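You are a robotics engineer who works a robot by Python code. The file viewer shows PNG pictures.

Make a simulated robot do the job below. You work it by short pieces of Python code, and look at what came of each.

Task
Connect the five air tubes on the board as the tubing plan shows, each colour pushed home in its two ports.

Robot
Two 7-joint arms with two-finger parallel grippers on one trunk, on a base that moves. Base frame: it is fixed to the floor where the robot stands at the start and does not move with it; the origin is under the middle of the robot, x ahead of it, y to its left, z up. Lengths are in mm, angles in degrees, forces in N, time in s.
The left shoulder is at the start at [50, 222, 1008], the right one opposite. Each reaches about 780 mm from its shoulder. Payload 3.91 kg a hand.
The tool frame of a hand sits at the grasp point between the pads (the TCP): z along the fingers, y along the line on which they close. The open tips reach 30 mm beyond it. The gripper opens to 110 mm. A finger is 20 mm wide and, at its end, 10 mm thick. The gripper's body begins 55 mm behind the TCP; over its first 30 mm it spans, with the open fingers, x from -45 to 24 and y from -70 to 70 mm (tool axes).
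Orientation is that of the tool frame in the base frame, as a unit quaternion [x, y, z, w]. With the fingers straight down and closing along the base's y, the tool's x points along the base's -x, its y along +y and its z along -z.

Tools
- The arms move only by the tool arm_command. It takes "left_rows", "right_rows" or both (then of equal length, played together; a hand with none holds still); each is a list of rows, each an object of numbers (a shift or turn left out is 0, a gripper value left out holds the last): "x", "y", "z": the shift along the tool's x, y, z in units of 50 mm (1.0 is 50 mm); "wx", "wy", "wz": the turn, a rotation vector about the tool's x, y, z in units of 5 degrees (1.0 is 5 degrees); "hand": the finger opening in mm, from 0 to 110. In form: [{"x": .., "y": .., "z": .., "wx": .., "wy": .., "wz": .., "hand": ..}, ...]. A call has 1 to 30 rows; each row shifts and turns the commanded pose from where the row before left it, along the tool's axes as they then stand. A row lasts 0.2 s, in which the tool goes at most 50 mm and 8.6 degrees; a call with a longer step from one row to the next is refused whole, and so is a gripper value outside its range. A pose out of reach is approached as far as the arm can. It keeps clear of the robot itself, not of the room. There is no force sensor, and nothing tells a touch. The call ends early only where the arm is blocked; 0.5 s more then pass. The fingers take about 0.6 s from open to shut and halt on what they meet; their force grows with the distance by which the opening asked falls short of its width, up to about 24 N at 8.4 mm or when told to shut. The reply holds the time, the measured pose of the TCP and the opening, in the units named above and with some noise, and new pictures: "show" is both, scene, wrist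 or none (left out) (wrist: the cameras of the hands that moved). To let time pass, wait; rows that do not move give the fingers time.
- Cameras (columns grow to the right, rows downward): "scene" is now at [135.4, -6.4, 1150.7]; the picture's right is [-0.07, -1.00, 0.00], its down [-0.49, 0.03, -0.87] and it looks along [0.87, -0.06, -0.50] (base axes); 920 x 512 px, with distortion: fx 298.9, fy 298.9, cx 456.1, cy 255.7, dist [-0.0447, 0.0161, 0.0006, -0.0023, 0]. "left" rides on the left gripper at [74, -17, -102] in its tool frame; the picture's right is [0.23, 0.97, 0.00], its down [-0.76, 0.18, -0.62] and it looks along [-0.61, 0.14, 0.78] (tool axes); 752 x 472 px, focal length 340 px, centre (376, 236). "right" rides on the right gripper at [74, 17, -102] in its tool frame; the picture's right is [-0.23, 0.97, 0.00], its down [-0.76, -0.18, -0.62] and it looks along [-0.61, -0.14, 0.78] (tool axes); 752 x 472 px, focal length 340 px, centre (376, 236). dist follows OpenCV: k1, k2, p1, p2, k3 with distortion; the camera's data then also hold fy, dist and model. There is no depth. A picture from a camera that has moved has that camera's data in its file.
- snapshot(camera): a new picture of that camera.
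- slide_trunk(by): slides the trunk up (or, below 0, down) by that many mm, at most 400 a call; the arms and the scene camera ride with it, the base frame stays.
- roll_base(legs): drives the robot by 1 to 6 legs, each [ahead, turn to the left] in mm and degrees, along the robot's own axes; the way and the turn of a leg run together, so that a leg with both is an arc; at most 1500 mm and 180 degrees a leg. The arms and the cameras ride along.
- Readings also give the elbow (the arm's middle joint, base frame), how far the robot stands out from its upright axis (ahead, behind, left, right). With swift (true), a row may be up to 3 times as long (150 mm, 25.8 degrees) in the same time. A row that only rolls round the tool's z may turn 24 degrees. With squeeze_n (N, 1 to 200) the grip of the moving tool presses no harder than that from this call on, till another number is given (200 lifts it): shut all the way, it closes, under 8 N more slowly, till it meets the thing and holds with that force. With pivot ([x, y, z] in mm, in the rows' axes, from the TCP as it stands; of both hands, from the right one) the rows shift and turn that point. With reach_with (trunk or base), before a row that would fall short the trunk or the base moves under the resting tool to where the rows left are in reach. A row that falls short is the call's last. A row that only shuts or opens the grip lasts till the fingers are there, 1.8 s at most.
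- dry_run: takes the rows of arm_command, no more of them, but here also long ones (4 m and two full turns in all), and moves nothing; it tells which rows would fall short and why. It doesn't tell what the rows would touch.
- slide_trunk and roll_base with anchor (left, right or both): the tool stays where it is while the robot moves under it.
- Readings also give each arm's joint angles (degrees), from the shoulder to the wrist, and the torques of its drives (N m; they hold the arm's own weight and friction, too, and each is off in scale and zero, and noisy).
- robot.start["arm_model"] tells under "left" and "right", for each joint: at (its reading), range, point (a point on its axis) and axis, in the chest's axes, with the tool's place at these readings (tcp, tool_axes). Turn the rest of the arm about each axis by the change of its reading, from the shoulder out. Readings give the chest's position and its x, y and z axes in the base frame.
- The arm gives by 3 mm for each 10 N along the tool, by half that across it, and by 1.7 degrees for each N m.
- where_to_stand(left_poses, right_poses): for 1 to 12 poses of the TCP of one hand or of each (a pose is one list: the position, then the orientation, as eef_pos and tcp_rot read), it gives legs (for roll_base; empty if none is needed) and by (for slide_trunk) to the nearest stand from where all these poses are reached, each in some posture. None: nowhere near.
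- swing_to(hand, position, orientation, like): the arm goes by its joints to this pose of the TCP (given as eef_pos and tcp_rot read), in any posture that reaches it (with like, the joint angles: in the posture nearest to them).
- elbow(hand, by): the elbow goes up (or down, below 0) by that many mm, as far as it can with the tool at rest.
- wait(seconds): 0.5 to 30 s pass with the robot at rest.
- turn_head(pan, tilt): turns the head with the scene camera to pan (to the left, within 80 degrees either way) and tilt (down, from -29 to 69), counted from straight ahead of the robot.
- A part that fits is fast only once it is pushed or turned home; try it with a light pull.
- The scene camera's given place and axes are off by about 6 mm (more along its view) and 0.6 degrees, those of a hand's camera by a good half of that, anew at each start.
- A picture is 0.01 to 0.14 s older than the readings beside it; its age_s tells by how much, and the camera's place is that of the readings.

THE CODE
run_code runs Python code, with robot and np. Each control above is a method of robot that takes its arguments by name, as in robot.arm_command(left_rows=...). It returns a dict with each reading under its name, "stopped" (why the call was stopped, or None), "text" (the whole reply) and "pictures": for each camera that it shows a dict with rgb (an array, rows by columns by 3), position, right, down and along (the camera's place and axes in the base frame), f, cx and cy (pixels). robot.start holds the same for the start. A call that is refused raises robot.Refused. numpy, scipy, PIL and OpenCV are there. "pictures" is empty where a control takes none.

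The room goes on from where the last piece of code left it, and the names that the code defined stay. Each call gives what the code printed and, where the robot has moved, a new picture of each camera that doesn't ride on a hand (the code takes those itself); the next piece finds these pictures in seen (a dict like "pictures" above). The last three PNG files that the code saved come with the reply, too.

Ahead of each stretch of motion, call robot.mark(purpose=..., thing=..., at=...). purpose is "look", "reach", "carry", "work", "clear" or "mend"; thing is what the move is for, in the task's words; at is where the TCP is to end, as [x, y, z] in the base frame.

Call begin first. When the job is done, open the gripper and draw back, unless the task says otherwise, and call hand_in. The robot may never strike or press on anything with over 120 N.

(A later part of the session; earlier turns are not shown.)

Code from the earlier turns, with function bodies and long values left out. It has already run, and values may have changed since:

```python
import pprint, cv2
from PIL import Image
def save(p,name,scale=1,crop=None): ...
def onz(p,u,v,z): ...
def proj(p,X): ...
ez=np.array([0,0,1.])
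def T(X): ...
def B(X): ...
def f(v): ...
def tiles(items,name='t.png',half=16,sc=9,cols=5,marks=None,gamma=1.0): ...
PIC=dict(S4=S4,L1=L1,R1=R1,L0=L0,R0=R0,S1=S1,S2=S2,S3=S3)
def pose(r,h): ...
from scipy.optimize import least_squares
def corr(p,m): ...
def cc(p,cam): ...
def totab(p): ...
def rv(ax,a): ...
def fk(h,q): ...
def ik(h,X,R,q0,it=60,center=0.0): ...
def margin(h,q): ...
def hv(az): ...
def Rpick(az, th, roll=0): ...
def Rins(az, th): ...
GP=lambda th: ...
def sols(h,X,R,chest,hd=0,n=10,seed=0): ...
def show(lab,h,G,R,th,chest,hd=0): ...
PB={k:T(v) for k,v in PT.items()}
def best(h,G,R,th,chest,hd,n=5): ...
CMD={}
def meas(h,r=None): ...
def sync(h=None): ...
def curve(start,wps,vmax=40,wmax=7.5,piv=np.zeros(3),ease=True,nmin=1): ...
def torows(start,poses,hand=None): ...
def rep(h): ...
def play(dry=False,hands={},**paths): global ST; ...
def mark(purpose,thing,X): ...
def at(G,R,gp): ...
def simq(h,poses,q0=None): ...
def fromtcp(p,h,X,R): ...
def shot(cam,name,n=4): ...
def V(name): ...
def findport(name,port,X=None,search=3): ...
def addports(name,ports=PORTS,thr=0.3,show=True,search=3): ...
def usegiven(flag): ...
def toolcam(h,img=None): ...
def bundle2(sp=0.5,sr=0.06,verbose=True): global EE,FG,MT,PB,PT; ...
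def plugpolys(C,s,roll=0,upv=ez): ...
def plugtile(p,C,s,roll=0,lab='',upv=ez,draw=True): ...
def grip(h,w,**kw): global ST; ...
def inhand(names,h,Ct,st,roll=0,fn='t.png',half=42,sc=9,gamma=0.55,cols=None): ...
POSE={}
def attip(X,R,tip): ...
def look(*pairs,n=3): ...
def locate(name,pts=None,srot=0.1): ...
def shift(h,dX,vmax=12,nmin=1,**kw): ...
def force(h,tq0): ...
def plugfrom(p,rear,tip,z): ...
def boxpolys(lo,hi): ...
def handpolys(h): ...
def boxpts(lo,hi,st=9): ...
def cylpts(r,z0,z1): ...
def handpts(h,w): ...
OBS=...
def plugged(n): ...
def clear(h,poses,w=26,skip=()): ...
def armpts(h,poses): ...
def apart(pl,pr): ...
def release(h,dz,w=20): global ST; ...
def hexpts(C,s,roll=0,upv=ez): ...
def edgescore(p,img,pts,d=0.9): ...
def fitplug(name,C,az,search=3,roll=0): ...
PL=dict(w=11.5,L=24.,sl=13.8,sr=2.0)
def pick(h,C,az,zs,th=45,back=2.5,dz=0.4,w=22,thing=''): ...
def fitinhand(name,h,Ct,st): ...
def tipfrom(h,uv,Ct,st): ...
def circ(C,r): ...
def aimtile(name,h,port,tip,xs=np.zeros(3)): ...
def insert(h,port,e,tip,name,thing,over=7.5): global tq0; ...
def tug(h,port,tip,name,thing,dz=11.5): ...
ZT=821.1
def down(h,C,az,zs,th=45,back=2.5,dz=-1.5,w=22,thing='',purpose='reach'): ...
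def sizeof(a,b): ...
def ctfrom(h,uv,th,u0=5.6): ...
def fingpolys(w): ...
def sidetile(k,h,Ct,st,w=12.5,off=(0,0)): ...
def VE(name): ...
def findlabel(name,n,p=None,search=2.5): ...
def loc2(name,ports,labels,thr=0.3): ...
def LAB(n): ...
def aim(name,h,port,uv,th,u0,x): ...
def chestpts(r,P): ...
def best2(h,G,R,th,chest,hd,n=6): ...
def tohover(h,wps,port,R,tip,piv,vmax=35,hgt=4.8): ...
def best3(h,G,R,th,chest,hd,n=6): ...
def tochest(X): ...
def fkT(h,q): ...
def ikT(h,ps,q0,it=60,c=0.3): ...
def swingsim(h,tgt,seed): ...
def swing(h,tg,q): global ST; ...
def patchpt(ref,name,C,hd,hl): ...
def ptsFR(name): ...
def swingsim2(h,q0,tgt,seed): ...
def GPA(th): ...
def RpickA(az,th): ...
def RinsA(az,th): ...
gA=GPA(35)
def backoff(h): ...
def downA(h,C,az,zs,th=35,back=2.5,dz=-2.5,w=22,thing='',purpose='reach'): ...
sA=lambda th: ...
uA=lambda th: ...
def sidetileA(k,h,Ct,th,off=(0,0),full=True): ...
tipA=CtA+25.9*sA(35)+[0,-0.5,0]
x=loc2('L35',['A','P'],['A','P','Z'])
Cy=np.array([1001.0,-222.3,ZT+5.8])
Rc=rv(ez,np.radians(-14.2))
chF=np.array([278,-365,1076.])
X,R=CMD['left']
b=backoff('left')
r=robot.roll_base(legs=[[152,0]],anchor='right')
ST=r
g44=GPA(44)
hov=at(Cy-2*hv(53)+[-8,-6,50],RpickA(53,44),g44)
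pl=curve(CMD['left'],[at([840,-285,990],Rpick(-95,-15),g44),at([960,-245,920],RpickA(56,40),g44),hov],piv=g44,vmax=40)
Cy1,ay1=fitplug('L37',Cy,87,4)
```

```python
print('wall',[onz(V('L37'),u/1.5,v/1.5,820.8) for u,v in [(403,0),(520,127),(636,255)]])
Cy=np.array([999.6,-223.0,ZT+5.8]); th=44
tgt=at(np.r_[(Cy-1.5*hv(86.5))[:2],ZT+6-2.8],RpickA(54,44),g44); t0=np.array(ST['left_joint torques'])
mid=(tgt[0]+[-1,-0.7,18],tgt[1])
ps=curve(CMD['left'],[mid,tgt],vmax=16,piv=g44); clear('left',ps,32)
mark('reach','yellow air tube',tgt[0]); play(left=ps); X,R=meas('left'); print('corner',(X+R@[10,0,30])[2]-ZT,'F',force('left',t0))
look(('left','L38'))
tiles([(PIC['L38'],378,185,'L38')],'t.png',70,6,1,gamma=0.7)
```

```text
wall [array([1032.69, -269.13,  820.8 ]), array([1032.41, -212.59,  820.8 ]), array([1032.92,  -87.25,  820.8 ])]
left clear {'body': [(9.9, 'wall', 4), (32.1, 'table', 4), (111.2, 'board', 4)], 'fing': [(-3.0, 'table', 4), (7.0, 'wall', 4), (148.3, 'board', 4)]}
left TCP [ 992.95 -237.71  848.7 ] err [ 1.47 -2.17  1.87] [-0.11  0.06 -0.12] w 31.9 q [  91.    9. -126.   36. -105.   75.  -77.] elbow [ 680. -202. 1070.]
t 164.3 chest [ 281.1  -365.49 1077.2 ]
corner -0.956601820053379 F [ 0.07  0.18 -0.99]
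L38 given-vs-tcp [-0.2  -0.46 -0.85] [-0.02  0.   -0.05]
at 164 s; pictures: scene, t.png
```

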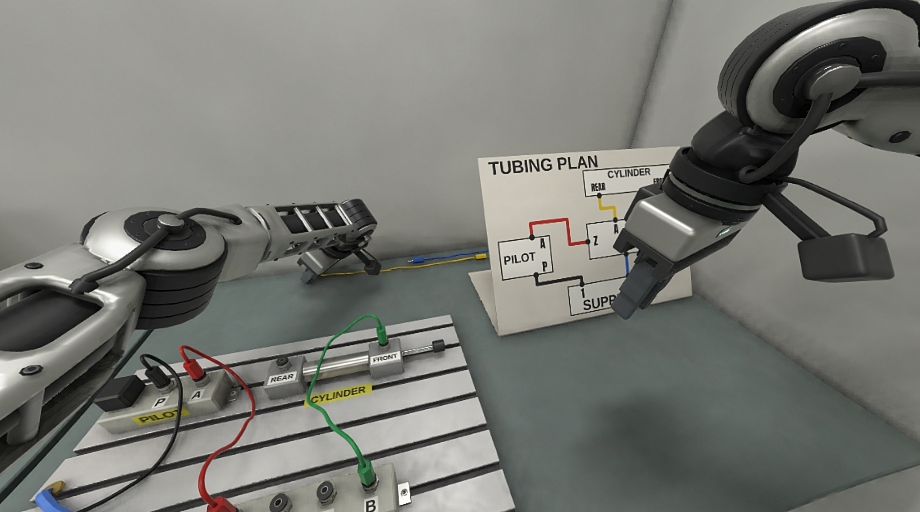

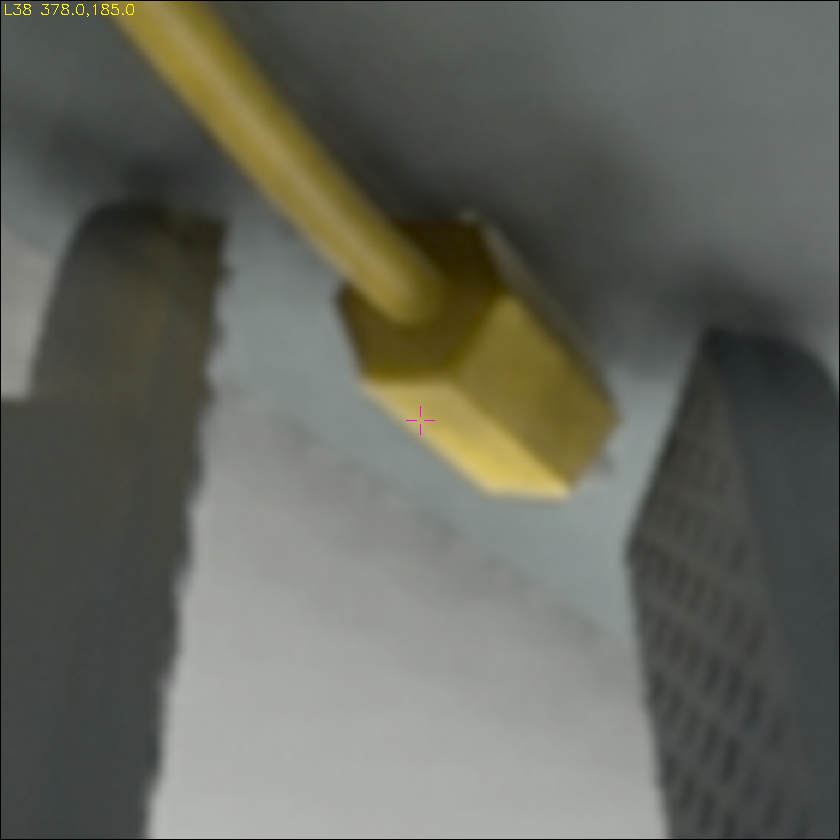

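```python
look(('scene','S31'),('left','L39'))
save(PIC['S31'],'a.png',2); save(PIC['L39'],'b.png',2)
rep('left'); print(OBS)
```

```text
L39 given-vs-tcp [-0.2  -0.46 -0.85] [-0.02  0.   -0.05]
left TCP [ 992.95 -237.71  848.7 ] err [ 1.47 -2.17  1.87] [-0.11  0.06 -0.12] w 31.9 q [  91.    9. -126.   36. -105.   75.  -77.] elbow [ 680. -202. 1070.]
{'supply': ([525, -123, 820], [564, -38, 868]), 'valve': ([525, -370, 820], [564, -205, 868]), 'pilot': ([698, -158, 820], [734, -35, 868]), 'button': ([706, -74, 820], [737, -43, 893]), 'cyl': ([698, -392, 820], [737, -213, 868]), 'rod': ([708, -462, 820], [733, -392, 864]), 'board': ([477, -486, 800], [797, -6, 837.1]), 'table': ([433, -1010, 760], [1035, 900, 821.3]), 'wall': ([1036, -2000, 0], [1200, 2000, 2000]), 'rwall': ([-500, -1200, 0], [1200, -1012, 2000]), 'feed': ([560, -85, 820], [665, -10, 858]), 'S1': (array([544.24, -68.54, 862.39]), array([560.24, -52.54, 882.39])), 'S2': (array([ 544.18, -108.46,  862.4 ]), array([560.18, -92.46, 882.4 ])), 'Z': (array([ 544.31, -235.35,  862.4 ]), array([ 560.31, -219.35,  882.4 ])), 'P': (array([ 544.58, -275.23,  862.39]), array([ 560.58, -259.23,  882.39])), 'A': (array([ 544.47, -315.24,  862.39]), array([ 560.47, -299.24,  882.39])), 'B': (array([ 544.53, -355.33,  862.39]), array([ 560.53, -339.33,  882.39])), 'PP': (array([ 713.63, -103.5 ,  862.39]), array([729.63, -87.5 , 882.39])), 'PA': (array([ 713.82, -143.25,  862.39]), array([ 729.82, -127.25,  882.39])), 'RE': (array([ 714.61, -242.93,  862.39]), array([ 730.61, -226.93,  882.39])), 'FR': (array([ 713.85, -377.78,  862.39]), array([ 729.85, -361.78,  882.39])), 'card0': ([737.0, -982, 821], [925, -556, 845.8]), 'card1': ([749.3, -982, 821], [925, -556, 867.6]), 'card2': ([761.6, -982, 821], [925, -556, 889.4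]), 'card3': ([773.9, -982, 821], [925, -556, 911.2]), 'card4': ([786.2, -982, 821], [925, -556, 933.0]), 'card5': ([798.5, -982, 821], [925, -556, 954.8]), 'card6': ([810.8, -982, 821], [925, -556, 976.6]), 'card7': ([823.1, -982, 821], [925, -556, 998.4]), 'card8': ([835.4, -982, 821], [925, -556, 1020.2]), 'card9': ([847.7, -982, 821], [925, -556, 1042.0]), 'card10': ([860.0, -982, 821], [925, -556, 1063.8]), 'card11': ([872.3, -982, 821], [925, -556, 1085.6]), 'plugPP': (array([ 715.63, -101.5 ,  882.39]), array([727.63, -89.5 , 914.39])), 'plugS1': (array([546.4 , -66.53, 881.96]), array([558.4 , -54.53, 913.96])), 'plugPA': (array([ 716.21, -141.22,  881.97]), array([ 728.21, -129.22,  913.97])), 'plugZ': (array([ 546.49, -233.47,  881.97]), array([ 558.49, -221.47,  913.97])), 'plugFR': (array([ 715.84, -376.06,  881.97]), array([ 727.84, -364.06,  913.97])), 'plugB': (array([ 546.71, -353.49,  881.96]), array([ 558.71, -341.49,  913.96]))}
at 164 s; pictures: a.png, b.png
```

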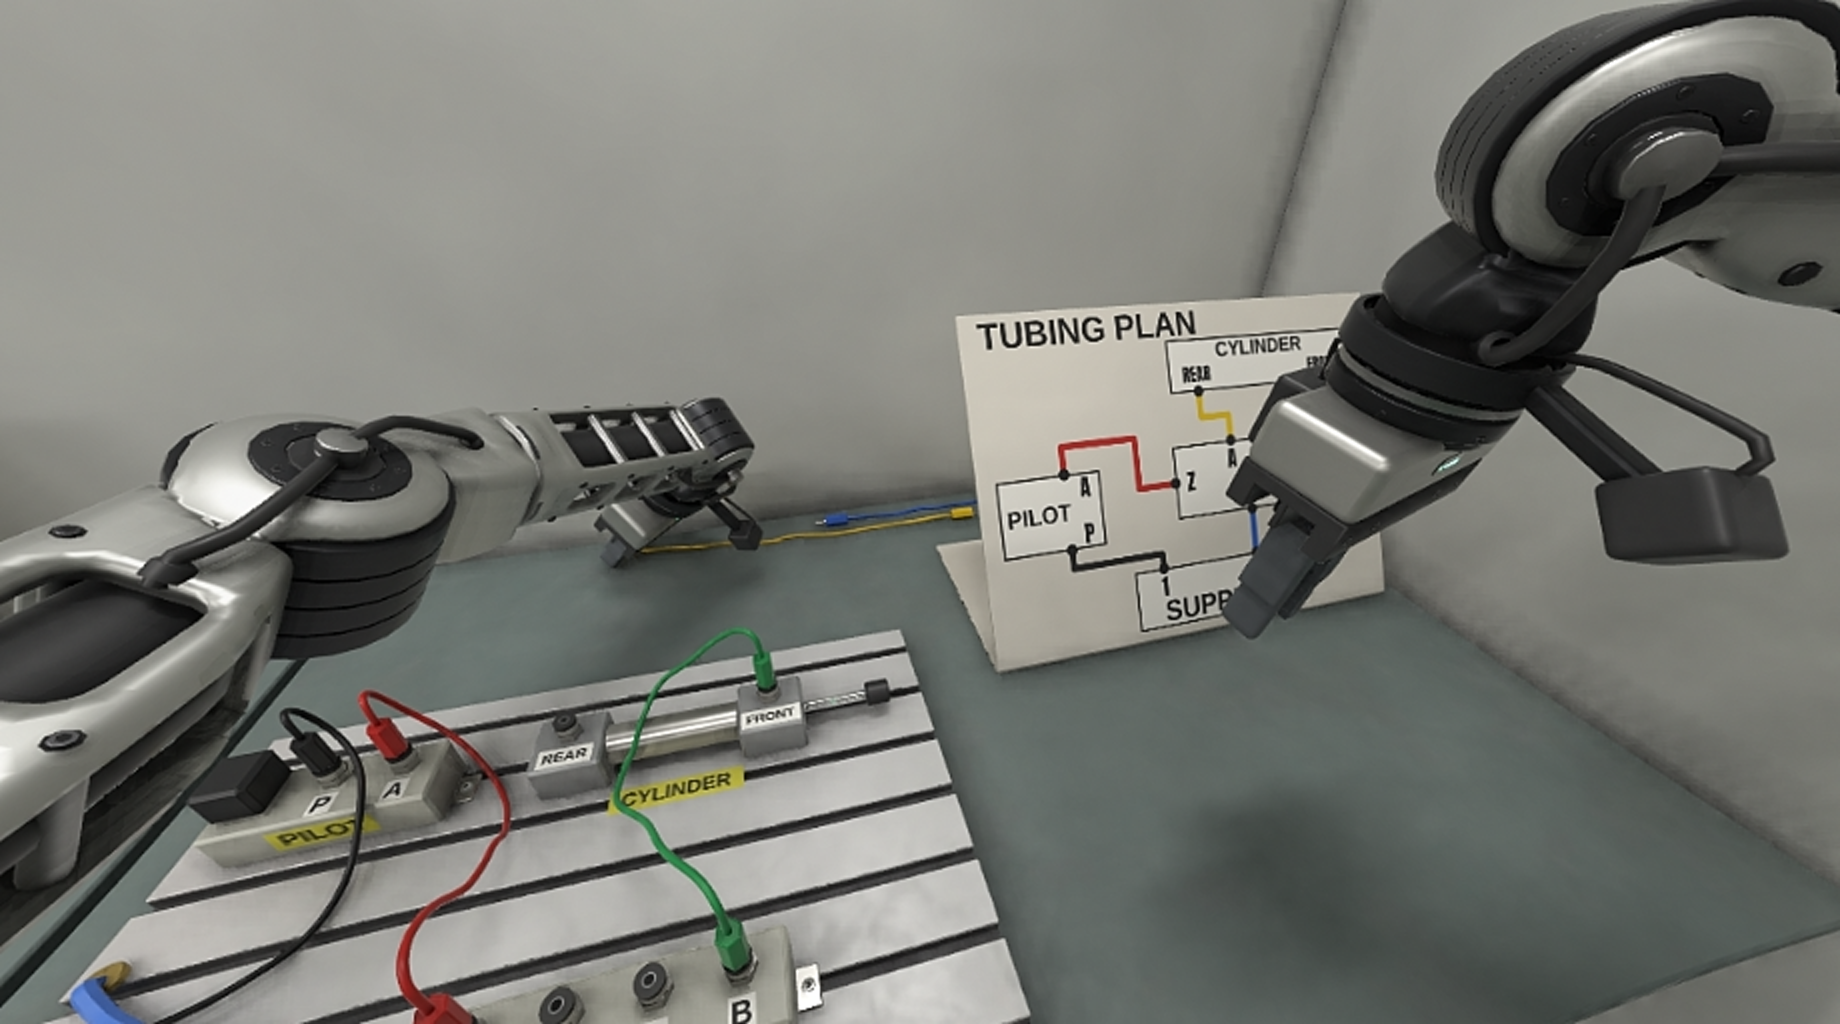

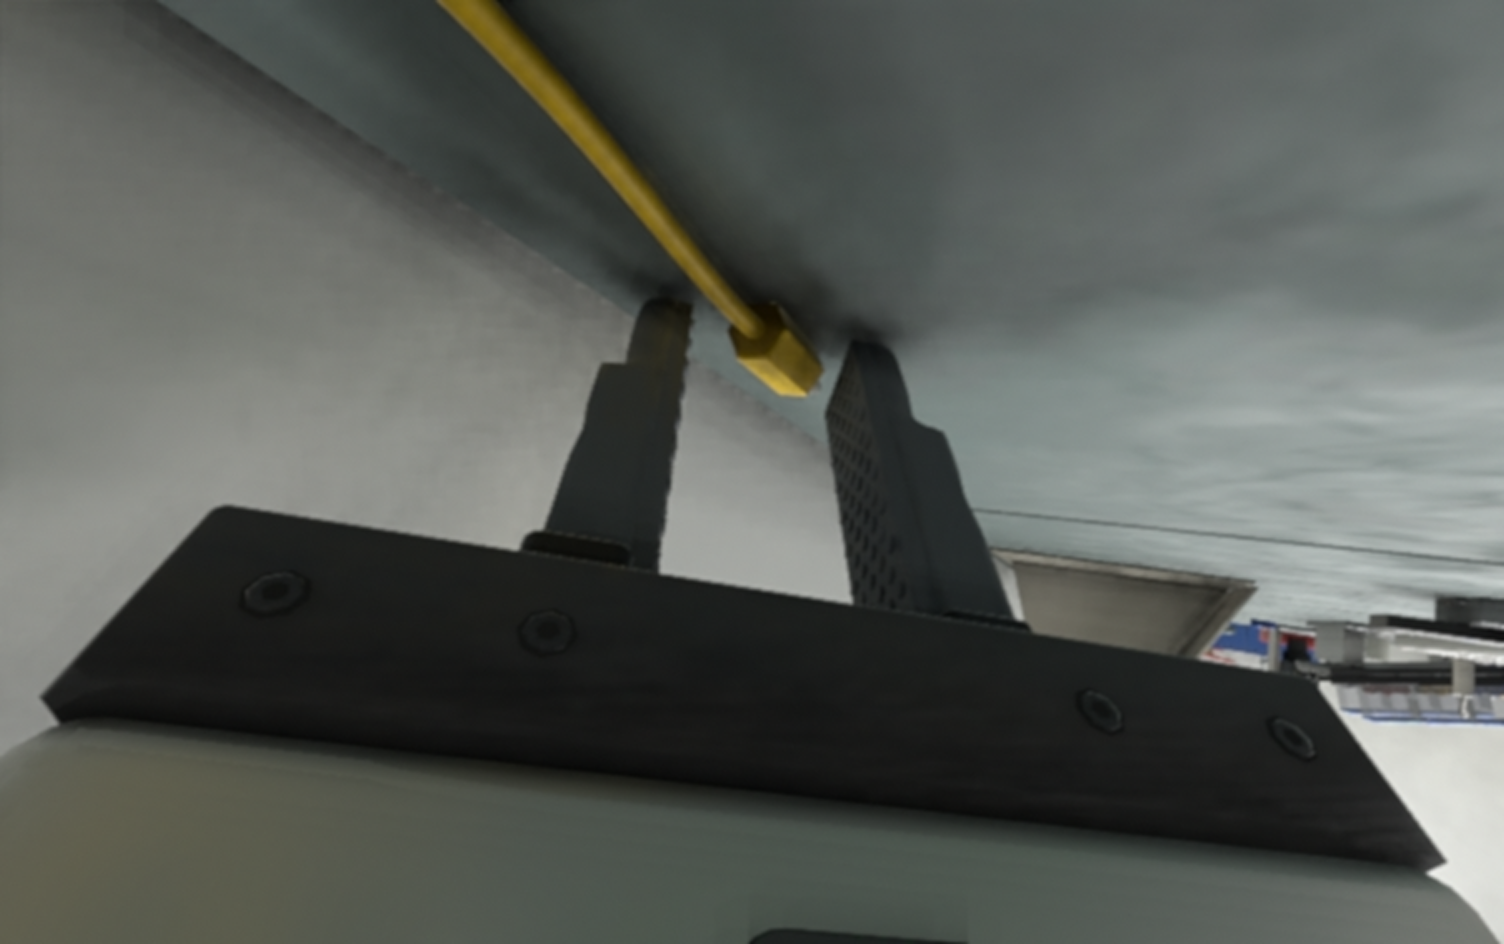

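```python
C,az=fitplug('L39',[999.6,-223,ZT+5.75],86.5,search=2)
X,R=meas('left'); print('tool',R.T@(C-X),'rel corner u,s',(R.T@(C-X)-[10,0,30])@uA(44),(R.T@(C-X)-[10,0,30])@sA(44))
tiles([plugtile(V('L39'),C,hv(az),0,'L39')],'t.png',half=70,sc=6,cols=1,gamma=0.6)
```

```text
L39 C [ 998.68 -226.6   826.85] az 83.9 score 5.8
tool [ 6.24  1.93 24.31] rel corner u,s 6.704630835529888 -1.2457068376860576
at 164 s; pictures: t.png
```

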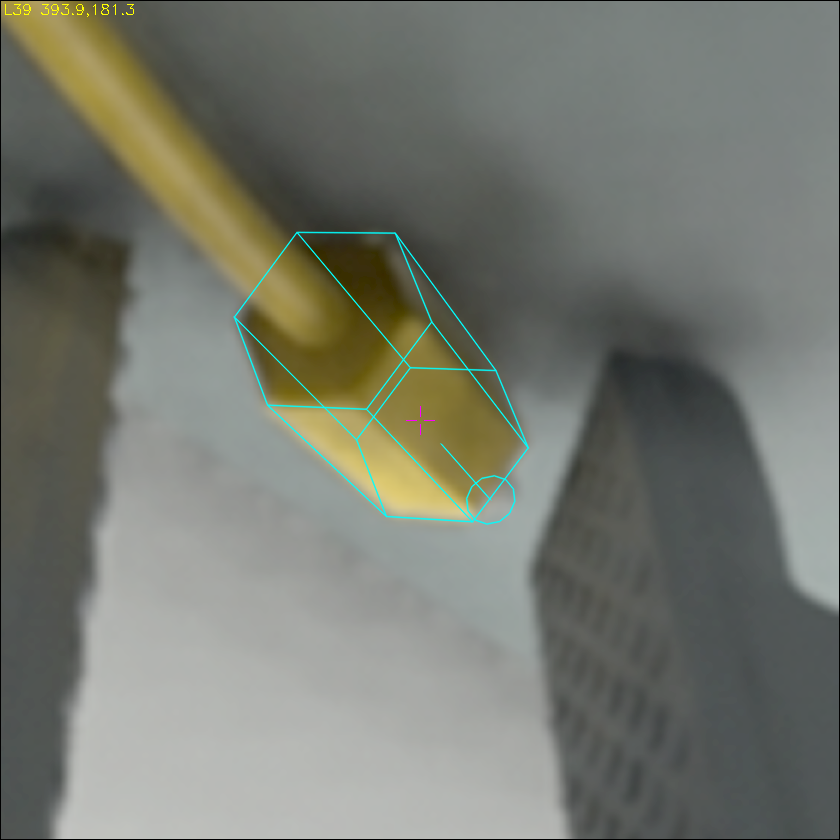

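```python
t0=np.array(ST['left_joint torques'])
X,R=CMD['left']; tgt=(X+[0,0,-1.5],R)
mark('reach','yellow tube, first end',tgt[0])
ST=robot.arm_command(left_rows=torows(CMD['left'],[tgt])+[{'hand':0.0}]); CMD['left']=tgt; rep('left')
X,R=meas('left'); print('corner',((X+R@[10,0,30])[2]-ZT).round(2),'F',force('left',t0))
look(('left','L40'))
CtA=np.array([10,0,30.])+5.5*uA(44)+3*sA(44)
tiles([sidetileA('L40','left',CtA,44)],'t.png',half=70,sc=6,cols=1,gamma=0.6)
```

```text
left TCP [ 991.32 -237.85  848.5 ] err [-0.17 -2.31  3.17] [ 0.01 -0.03 -0.11] w 12.1 q [  91.   10. -126.   36. -105.   75.  -77.] elbow [ 680. -200. 1072.]
corner -1.12 F [ 0.63  0.61 -3.04]
L40 given-vs-tcp [ 0.   -0.64 -0.25] [ 0.03 -0.02 -0.08]
at 165 s; pictures: scene, t.png
```

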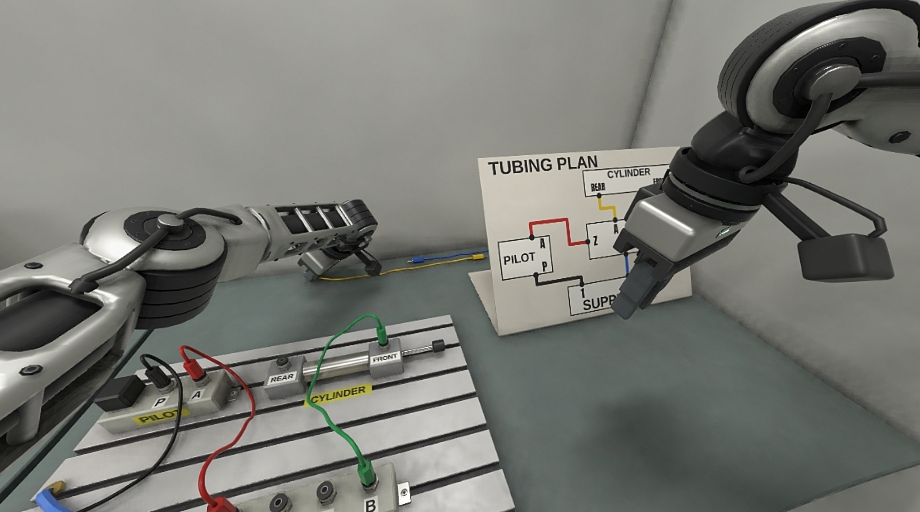

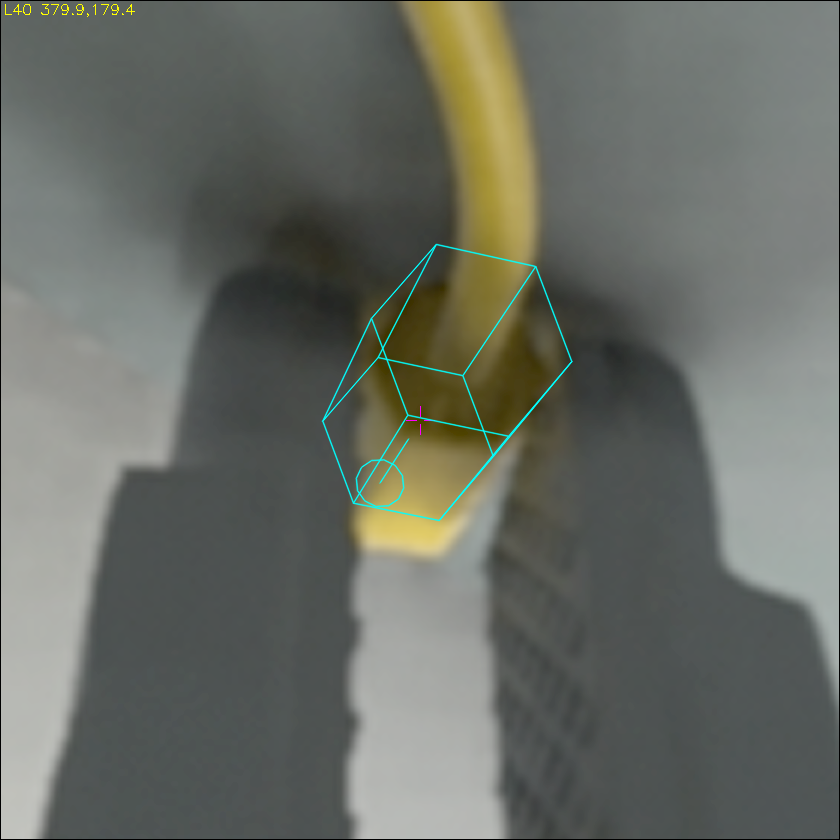

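```python
look(('left','L40b'),('scene','S32'),n=6)
tc=toolcam('left',PIC['L40b'])
im=PIC['L40b']['rgb'].astype(float); 
crop=im[140:215,345:420]; crop=np.clip((crop/ crop.reshape(-1,3).max(0))**0.6*255,0,255).astype(np.uint8)
big=cv2.resize(crop,None,fx=12,fy=12,interpolation=cv2.INTER_CUBIC)
for k in range(0,75,5):
    cv2.putText(big,str(345+k),(k*12,12),0,0.4,(255,0,255),1); cv2.putText(big,str(140+k),(0,k*12+10),0,0.4,(255,0,255),1)
    for j in range(0,75,5): cv2.circle(big,(k*12+6,j*12+6),1,(255,0,255),-1)
Image.fromarray(big).save('t.png')
```

```text
L40b given-vs-tcp [ 0.   -0.64 -0.25] [ 0.03 -0.02 -0.08]
at 165 s; pictures: t.png
```

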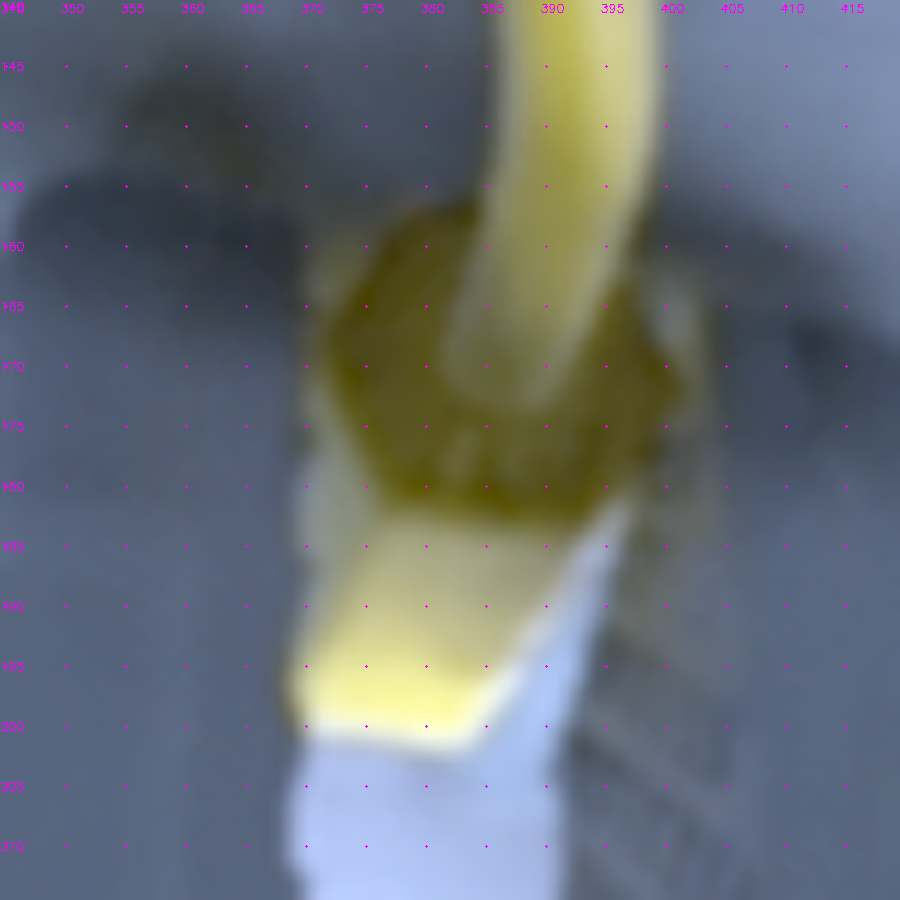

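```python
def fitA(h,obs,th,x0=(6,4,0,0,0,0),w=(0,0,0,0,0,0)):
    tc=toolcam(h); r=PL['w']/np.sqrt(3)
    def geo(x):
        s=rv(uA(th+x[3]),np.radians(x[4]))@sA(th+x[3]); C=np.array([10,x[2],30.])+x[0]*uA(th)+x[1]*sA(th)
        return C,s,hexpts(C,s,x[5],uA(th+x[3]))
    def res(x):
        P=geo(x)[2]; return np.r_[np.concatenate([(proj(tc,P[i])-np.array(uv))/0.5 for i,uv in obs.items()]),(x-x0)*np.array(w)]
    s=least_squares(res,np.array(x0,float)); cov=np.linalg.inv(s.jac.T@s.jac); C,sv,P=geo(s.x)
    print('u,s,y,pitch,yaw,roll',s.x,'sd',np.sqrt(np.diag(cov)),'res',(s.fun[:-6]*0.5).round(1),'tip',C+25.9*sv); return C,sv,s.x
C0=np.array([10,0,30.])+6*uA(44)+4*sA(44); print(proj(toolcam('left'),hexpts(C0,sA(44),0,uA(44))).round(1))
```

```text
[[391.5 187. ]
 [382.5 197.6]
 [368.3 194.7]
 [363.2 181.1]
 [372.3 170.6]
 [386.4 173.6]
 [404.3 171.5]
 [393.9 183.9]
 [377.2 180.4]
 [371.2 164.4]
 [381.9 152.2]
 [398.3 155.8]]
at 165 s; pictures: none, as the robot has not moved
```

```python
obsA={1:(383.5,202.3),2:(370,200.8),6:(402,171.7),7:(393.3,183.7),8:(377,181.5),9:(371.3,168.2),10:(378.5,156.5)}
Cy,sy,xy=fitA('left',obsA,44)
Cy,sy,xy=fitA('left',obsA,44,w=(0,0,1,0.5,1,0))
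print(np.array([10,0,30.])+5*uA(35)+6.2*sA(35))
```

```text
u,s,y,pitch,yaw,roll [ 4.62 14.55  1.42 -6.76  2.02 -4.72] sd [0.53 1.79 0.27 0.65 0.52 0.89] res [ 0.  -0.  -0.   0.  -0.4  0.  -0.  -0.1  0.6  0.3 -0.8 -0.1  0.6 -0. ] tip [-24.28   2.34  52.44]
u,s,y,pitch,yaw,roll [ 4.98 13.16  1.16 -6.08  1.61 -5.13] sd [0.5  1.69 0.25 0.6  0.45 0.86] res [-0.2 -0.3 -0.3 -0.2 -0.2  0.   0.2  0.1  0.6  0.5 -0.9 -0.1  0.6 -0.2] tip [-23.35   1.89  51.47]
[ 2.05  0.   29.46]
at 165 s; pictures: none, as the robot has not moved
```

```python
CtA=np.array([10,0,30.])+6.5*uA(44)+6*sA(44); tipA=CtA+25.9*sA(44+-3)
X0,R0=CMD['left']; G0=X0+R0@g44
for azi in (20,35):
    Ri=RinsA(azi,44)
    p1=curve(CMD['left'],[at(G0+[-4,0,10],R0,g44),at(G0+[-22,-2,40],R0,g44),at([905,-250,930],Rpick(-100,-22),g44),at([820,-255,965],Rpick(-60,0),g44)],vmax=35,piv=g44)
    a=attip(PB['RE']+[0,0,32],Ri,tipA)
    p2=curve(p1[-1],[at([745,-240,962],Rpick(azi-30,32),g44),a],vmax=35,piv=g44)+[attip(PB['RE']+[0,0,z],Ri,tipA) for z in (24,15,8.5,5,-14,-20)]
    print(len(p1),len(p2)); print(simq('left',p1+p2)[::2]); clear('left',p1,13); clear('left',p2,13)
```

```text
14 20
[[  91   13 -119   41 -112   79  -76   28    0    0  680 -184 1074]
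 [  98   20 -113   57 -112   90  -70   25    0    0  679 -150 1108]
 [ 101   20 -109   56 -101   97  -65   18    0    0  677 -147 1126]
 [ 104   22 -108   55  -90  100  -57   15    0    0  673 -136 1140]
 [ 108   28 -109   62  -81   99  -43   16    0    0  665 -107 1155]
 [ 112   35 -108   73  -75   96  -25   19    0    0  652  -69 1167]
 [ 114   42 -107   84  -73   93   -9   22    0    0  637  -35 1168]
 [ 114   45 -106   89  -74   90   -2   25    0    0  629  -18 1164]
 [ 115   54 -104  103  -79   85   15   30    0    0  609   17 1154]
 [ 114   61 -101  116  -86   81   34   28    0    0  587   46 1140]
 [ 113   66  -98  127  -96   80   55   17    0    0  572   63 1128]
 [ 111   66  -98  136 -107   84   77    8    0    0  574   62 1126]
 [ 111   59 -101  141 -116   93  100    3    0    0  597   37 1135]
 [ 115   49 -110  142 -119  101  121    2    0    0  622   -4 1159]
 [ 117   45 -116  142 -119  100  128    2    0    0  627  -19 1171]
 [ 115   44 -118  142 -122   99  130    2    0    0  632  -23 1166]
 [ 111   43 -120  141 -127   99  132    3    0    0  639  -28 1150]]
left clear {'body': [(15.2, 'wall', 0), (43.3, 'table', 0), (105.4, 'board', 1)], 'fing': [(8.2, 'table', 0), (20.0, 'wall', 0), (103.4, 'RE', 13)]}
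left clear {'body': [(55.9, 'plugZ', 19), (66.4, 'cyl', 19), (67.3, 'plugFR', 19)], 'fing': [(-0.3, 'RE', 19), (11.4, 'cyl', 19), (42.3, 'board', 19)]}
14 22
[[  91   13 -119   41 -112   79  -76   28    0    0  680 -184 1074]
 [  98   20 -113   57 -112   90  -70   25    0    0  679 -150 1108]
 [ 101   20 -109   56 -101   97  -65   18    0    0  677 -147 1126]
 [ 104   22 -108   55  -90  100  -57   15    0    0  673 -136 1140]
 [ 108   28 -109   62  -81   99  -43   16    0    0  665 -107 1155]
 [ 112   35 -108   73  -75   96  -25   19    0    0  652  -69 1167]
 [ 114   42 -107   84  -73   93   -9   22    0    0  637  -35 1168]
 [ 114   45 -106   89  -74   91   -2   24    0    0  630  -20 1165]
 [ 115   51 -104  100  -78   87   15   28    0    0  615    7 1159]
 [ 115   57 -102  111  -84   84   34   31    0    0  599   31 1149]
 [ 114   61 -100  121  -92   83   54   23    0    0  588   45 1141]
 [ 114   62 -100  129 -100   85   75   15    0    0  586   47 1138]
 [ 114   58 -102  134 -107   91   97   10    0    0  598   33 1147]
 [ 117   49 -109  136 -110   98  118    8    0    0  618   -4 1169]
 [ 121   38 -117  134 -107  102  137   10    0    0  632  -51 1197]
 [ 122   34 -121  134 -107  100  143   10    0    0  635  -67 1205]
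 [ 120   34 -122  134 -109  100  144   10    0    0  641  -71 1196]
 [ 115   33 -123  133 -113  100  146   11    0    0  650  -75 1178]]
left clear {'body': [(15.2, 'wall', 0), (43.3, 'table', 0), (105.4, 'board', 1)], 'fing': [(8.2, 'table', 0), (20.0, 'wall', 0), (103.4, 'RE', 13)]}
left clear {'body': [(46.0, 'plugFR', 21), (60.6, 'cyl', 21), (61.5, 'FR', 21)], 'fing': [(0.5, 'RE', 21), (11.4, 'cyl', 21), (42.3, 'board', 21)]}
at 165 s; pictures: none, as the robot has not moved
```

```python
p1=curve(CMD['left'],[at(G0+[-2,0,12],R0,g44),at(G0+[-22,-2,42],R0,g44),at([905,-250,930],Rpick(-100,-22),g44),at([815,-255,965],Rpick(-60,0),g44)],vmax=35,piv=g44)
mark('carry','yellow tube, first end to cylinder REAR',p1[-1][0])
play(left=p1); look(('left','L41'),('scene','S33'),n=6)
tiles([sidetileA('L41','left',CtA,44)],'t.png',half=70,sc=6,cols=1,gamma=0.6)
tiles([sidetileA('S33','left',CtA,44,full=False),sidetileA('S33','left',CtA,44)[:4]],'t2.png',half=28,sc=14,cols=2,gamma=0.7)
```

```text
left TCP [ 813.91 -248.01  991.4 ] err [1.82 1.94 0.72] [-0.   -0.16 -0.11] w 12.1 q [ 114.   44. -105.   88.  -74.   92.   -5.] elbow [ 632.  -24. 1162.]
t 168.2 chest [ 281.13 -365.63 1077.2 ]
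L41 given-vs-tcp [1.48 1.75 0.1 ] [-0.14  0.08  0.1 ]
at 168 s; pictures: scene, t.png, t2.png
```

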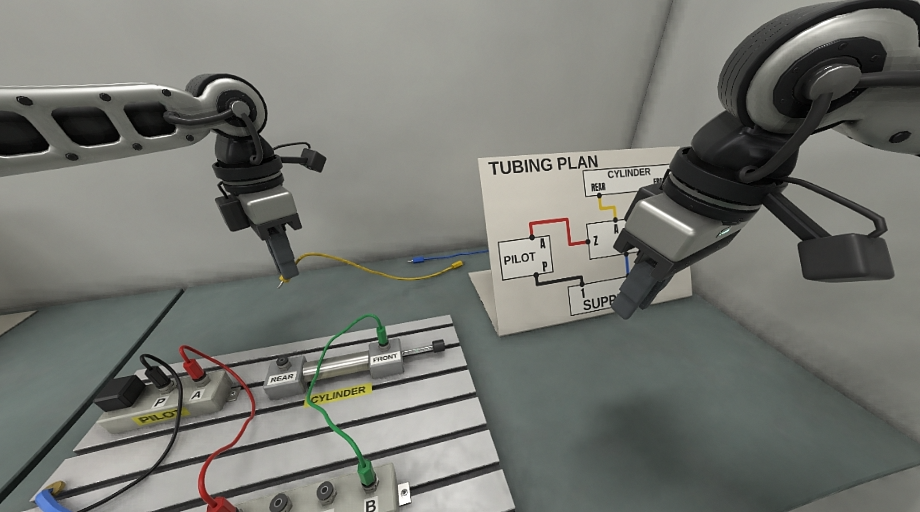

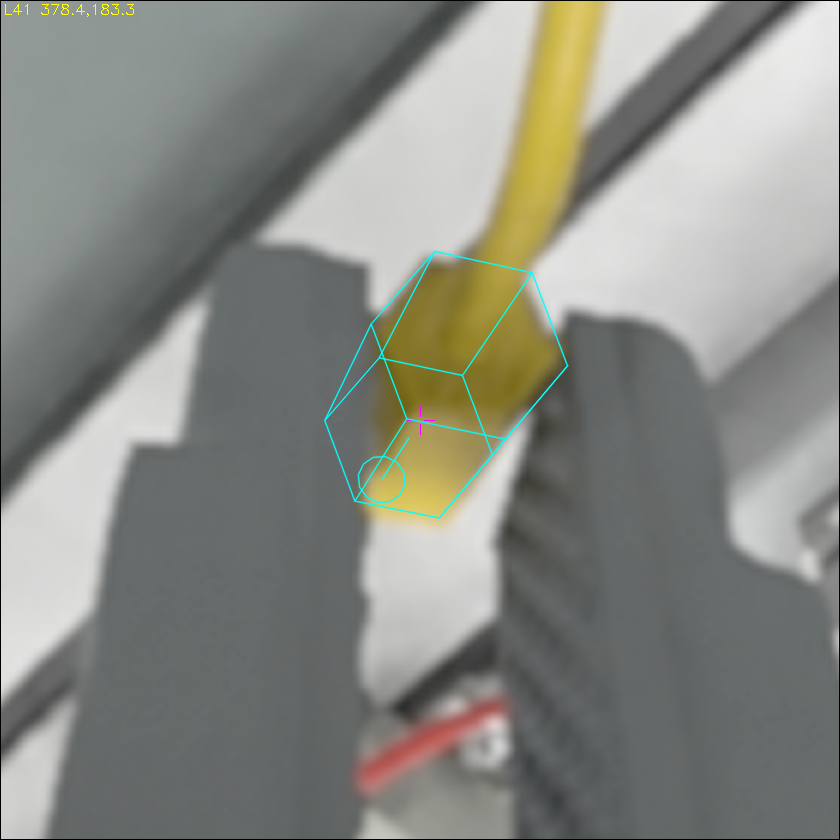

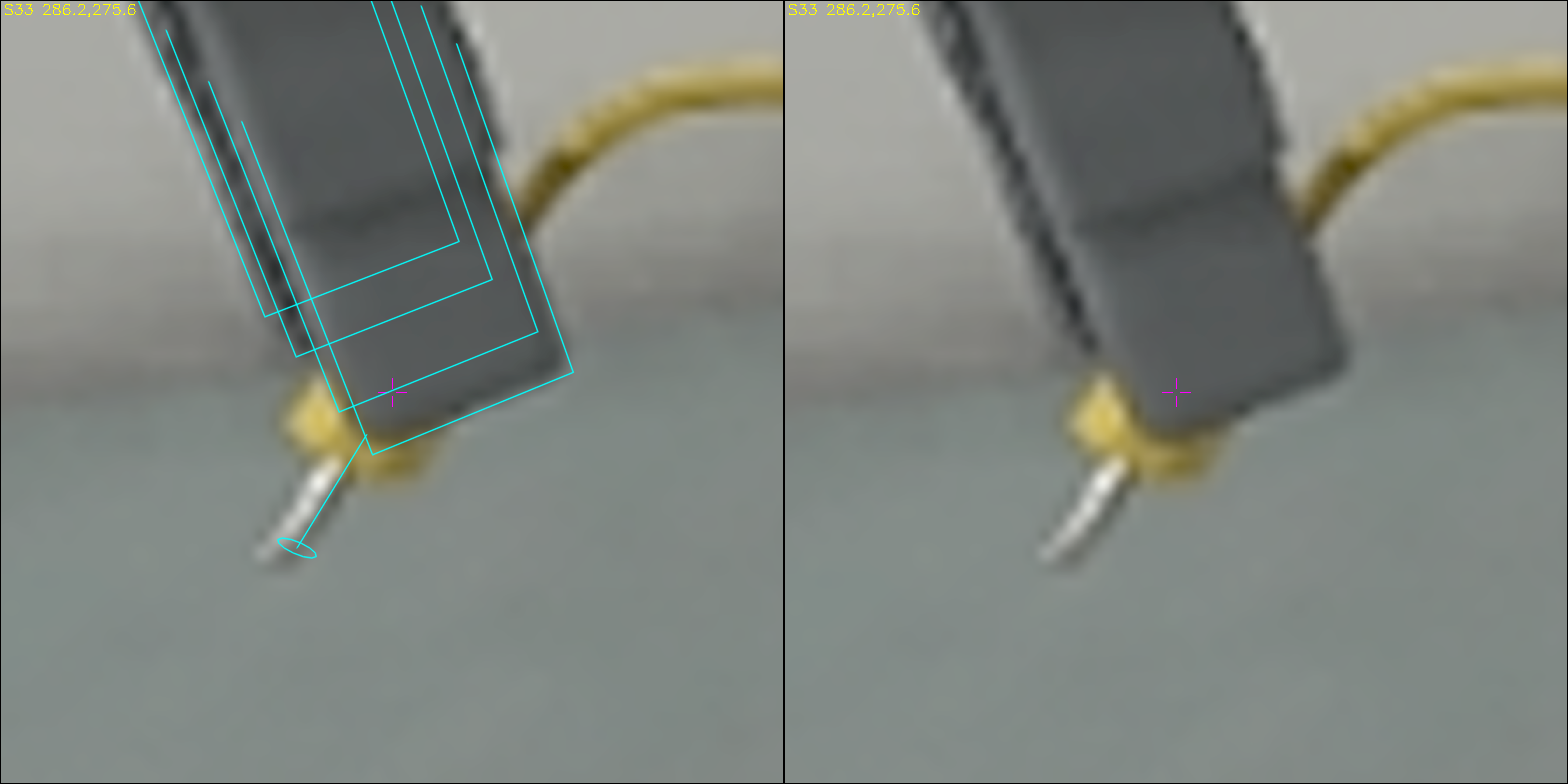

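```python
def tile2px(c,half,sc,pt): return np.array(c)-half+np.array(pt)/sc
def crop_grid(name,u0,v0,n=75,sc=12,out='t.png',g=0.8):
    im=PIC[name]['rgb'].astype(float); crop=im[v0:v0+n,u0:u0+n]; crop=np.clip((crop/crop.max())**g*255,0,255).astype(np.uint8)
    big=cv2.resize(crop,None,fx=sc,fy=sc,interpolation=cv2.INTER_CUBIC)
    for k in range(0,n,5):
        cv2.putText(big,str(u0+k),(k*sc,12),0,0.4,(255,0,255),1); cv2.putText(big,str(v0+k),(0,k*sc+10),0,0.4,(255,0,255),1)
        for j in range(0,n,5): cv2.circle(big,(k*sc+sc//2,j*sc+sc//2),1,(255,0,255),-1)
    Image.fromarray(big).save(out)
crop_grid('L41',345,145); crop_grid('S33',265,255,45,20,'t2.png')
X,R=POSE['S33']['left']; p=V('S33')
print([proj(p,X+R@np.array(q,float)).round(2) for q in ([10,16.6,30],[-10,16.6,30],[10,-16.6,30],[-10,-16.6,30])], R.T@(p['position']-X))
```

```text
[array([299.08, 274.15]), array([284.75, 280.04]), array([290.95, 264.83]), array([277.08, 270.21])] [ -67.25  423.03 -223.84]
at 168 s; pictures: t.png, t2.png
```

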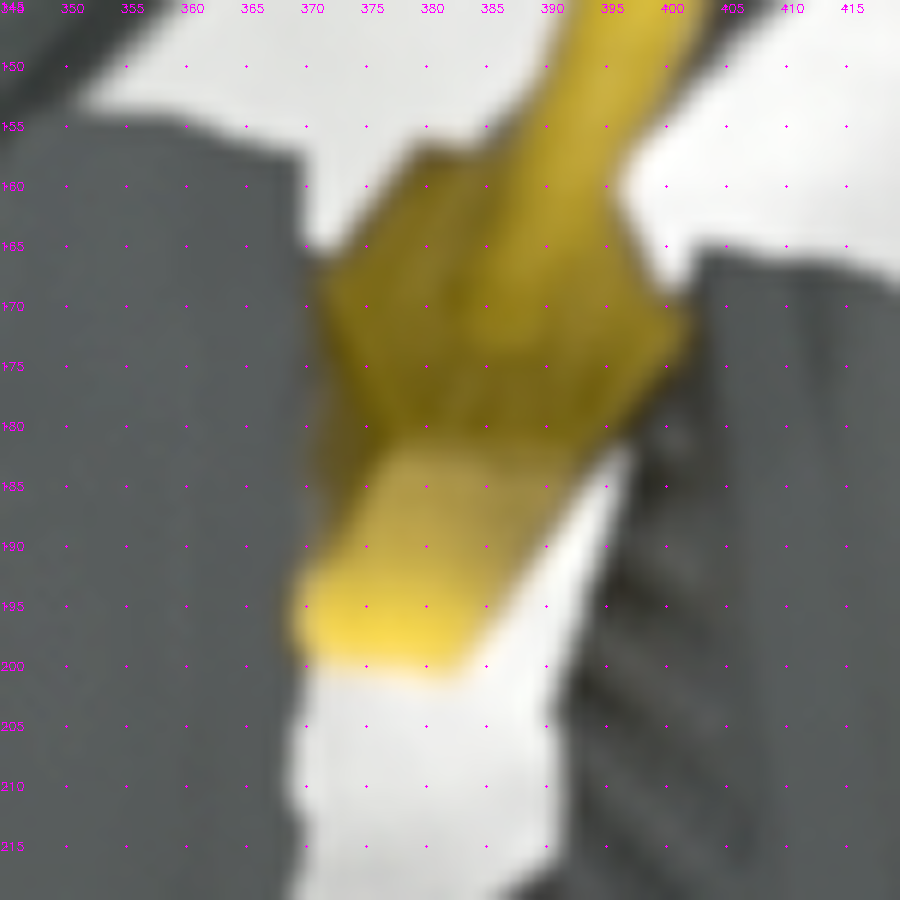

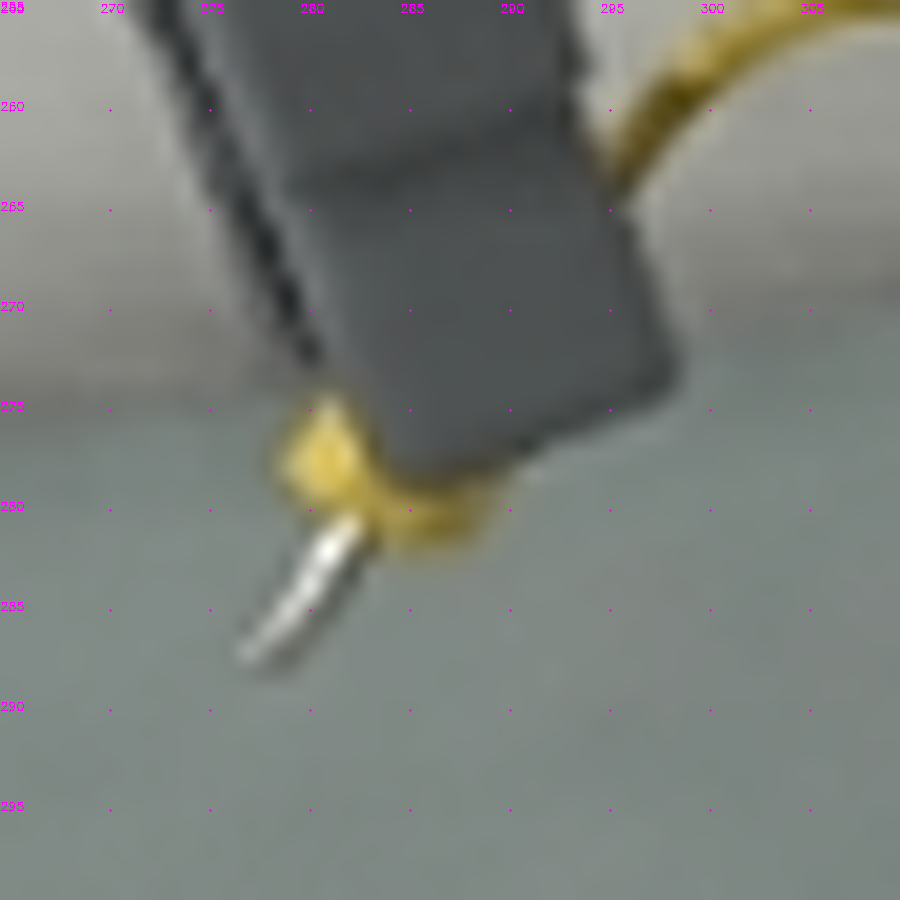

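```python
def fitA2(h,obs,th,sname,tip_px,stem_px,off=(0,0),x0=(6,6,0,0,0,0,1),w=(0,0,1,0.1,0.7,0.1,20)):
    tc=toolcam(h); X,R=POSE[sname][h]; p=V(sname)
    def geo(x):
        s=rv(uA(th+x[3]),np.radians(x[4]))@sA(th+x[3]); C=np.array([10,x[2],30.])+x[0]*uA(th)+x[1]*sA(th)
        P=hexpts(C,s,x[5],uA(th+x[3])); ax=C+np.outer((P-C)@s,s); return C,s,ax+(P-ax)*x[6]
    def res(x):
        C,s,P=geo(x); a=proj(p,X+R@(C+25.9*s))+off; b=proj(p,X+R@(C+12*s))+off; d=(a-b)/np.linalg.norm(a-b); n=np.array([-d[1],d[0]])
        return np.r_[np.concatenate([(proj(tc,P[i])-np.array(uv))/0.5 for i,uv in obs.items()]),(a-tip_px)/0.4,n@(b-stem_px)/0.4,(x-x0)*np.array(w)]
    s=least_squares(res,np.array(x0,float)); cov=np.linalg.inv(s.jac.T@s.jac); C,sv,P=geo(s.x)
    print('u,s,y,pitch,yaw,roll,k',s.x,'sd',np.sqrt(np.diag(cov)),'res',(s.fun[:-7]*0.5).round(1),'tip',C+25.9*sv); return C,sv,s.x
obsA={1:(382.7,201.5),2:(369,199.5),6:(402.7,171.3),7:(393.3,183.3),8:(376.8,181),9:(370.3,167.8),10:(379,155.5)}
Cy,sy,xy=fitA2('left',obsA,44,'S33',(277.4,287.6),(282.3,281.2),off=(-0.3,-0.3))
Cy,sy,xy=fitA2('left',obsA,44,'S33',(277.4,287.6),(282.3,281.2),off=(-0.3,-0.3),w=(0,0,1,0.1,3,0.1,20))
print(tipA); print([k for k in PIC])
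```

```text
u,s,y,pitch,yaw,roll,k [ 6.13  8.28  0.34 -4.75  1.23 -4.42  0.98] sd [0.19 0.55 0.12 0.46 0.46 0.84 0.01] res [ 0.1 -0.3 -0.   0.1 -0.6  0.   0.1  0.3  0.5  0.6 -0.1 -0.6  0.2 -0.3 -0.2  0.1  0.4] tip [-20.27   0.9   47.72]
u,s,y,pitch,yaw,roll,k [ 6.04  8.52  0.27 -4.73  0.44 -5.    0.98] sd [0.19 0.54 0.11 0.46 0.28 0.79 0.01] res [-0.4 -0.4 -0.5  0.  -0.5 -0.   0.3  0.3  0.7  0.7  0.  -0.5  0.2 -0.4 -0.3  0.2  0.5] tip [-20.37   0.46  47.96]
[-18.38   0.    46.48]
['S4', 'L1', 'R1', 'L0', 'R0', 'S1', 'S2', 'S3', 'S5', 'L2', 'R2', 'R3', 'R4', 'R5', 'R6', 'L3', 'S6', 'R7', 'S7', 'R8', 'L4', 'S8', 'R9', 'L5', 'R10', 'R11', 'R12', 'R13', 'S9', 'L6', 'R14', 'S10', 'L7', 'L8', 'S11', 'L9', 'L10', 'L11', 'R15', 'S12', 'R16', 'S13', 'L12', 'S14', 'R17', 'S15', 'R18', 'R19', 'R20', 'R21', 'S16', 'R22', 'S17', 'R23', 'S18', 'R24', 'R25', 'R26', 'S19', 'L13', 'S20', 'L14', 'L15', 'S21', 'L16', 'L17', 'L18', 'L19', 'S22', 'L20', 'L21', 'L22', 'L23', 'S23', 'L24', 'S24', 'L25', 'L26', 'L27', 'S25', 'L28', 'S26', 'L29', 'L30', 'L31', 'S27', 'L32', 'S28', 'L33', 'L34', 'L35', 'L36', 'S29', 'L37', 'S30', 'L38', 'S31', 'L39', 'L40', 'L40b', 'S32', 'L41', 'S33']
at 168 s; pictures: none, as the robot has not moved
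```

```python
thy=39.3; tipy=np.array([-20.3,0.55,47.85])
save(PIC['L36'],'a.png',2); save(PIC['L41'],'b.png',2)
print(POSE['L36']['left'][0], V('L36')['position'])
Ri=RinsA(38,thy); Xh,_=attip(PB['RE']+[0,0,4.8],Ri,tipy); tc=toolcam('left'); 
for n in ['RE','FR','PA','PP']: print(n,proj(tc,Ri.T@(PB[n]-Xh)))
print(proj(tc,Ri.T@(PB['RE']+[-14,0,-14]-Xh)), Xh+Ri@tc['position'])
```

```text
[ 693.13 -318.78 1033.3 ] [ 744.13 -331.52 1144.73]
RE [370.21 200.43]
FR [546.63 394.21]
PA [241.2   62.33]
PP [190.62   8.13]
[347.89 223.63] [ 667.01 -254.32 1050.37]
at 168 s; pictures: a.png, b.png
```

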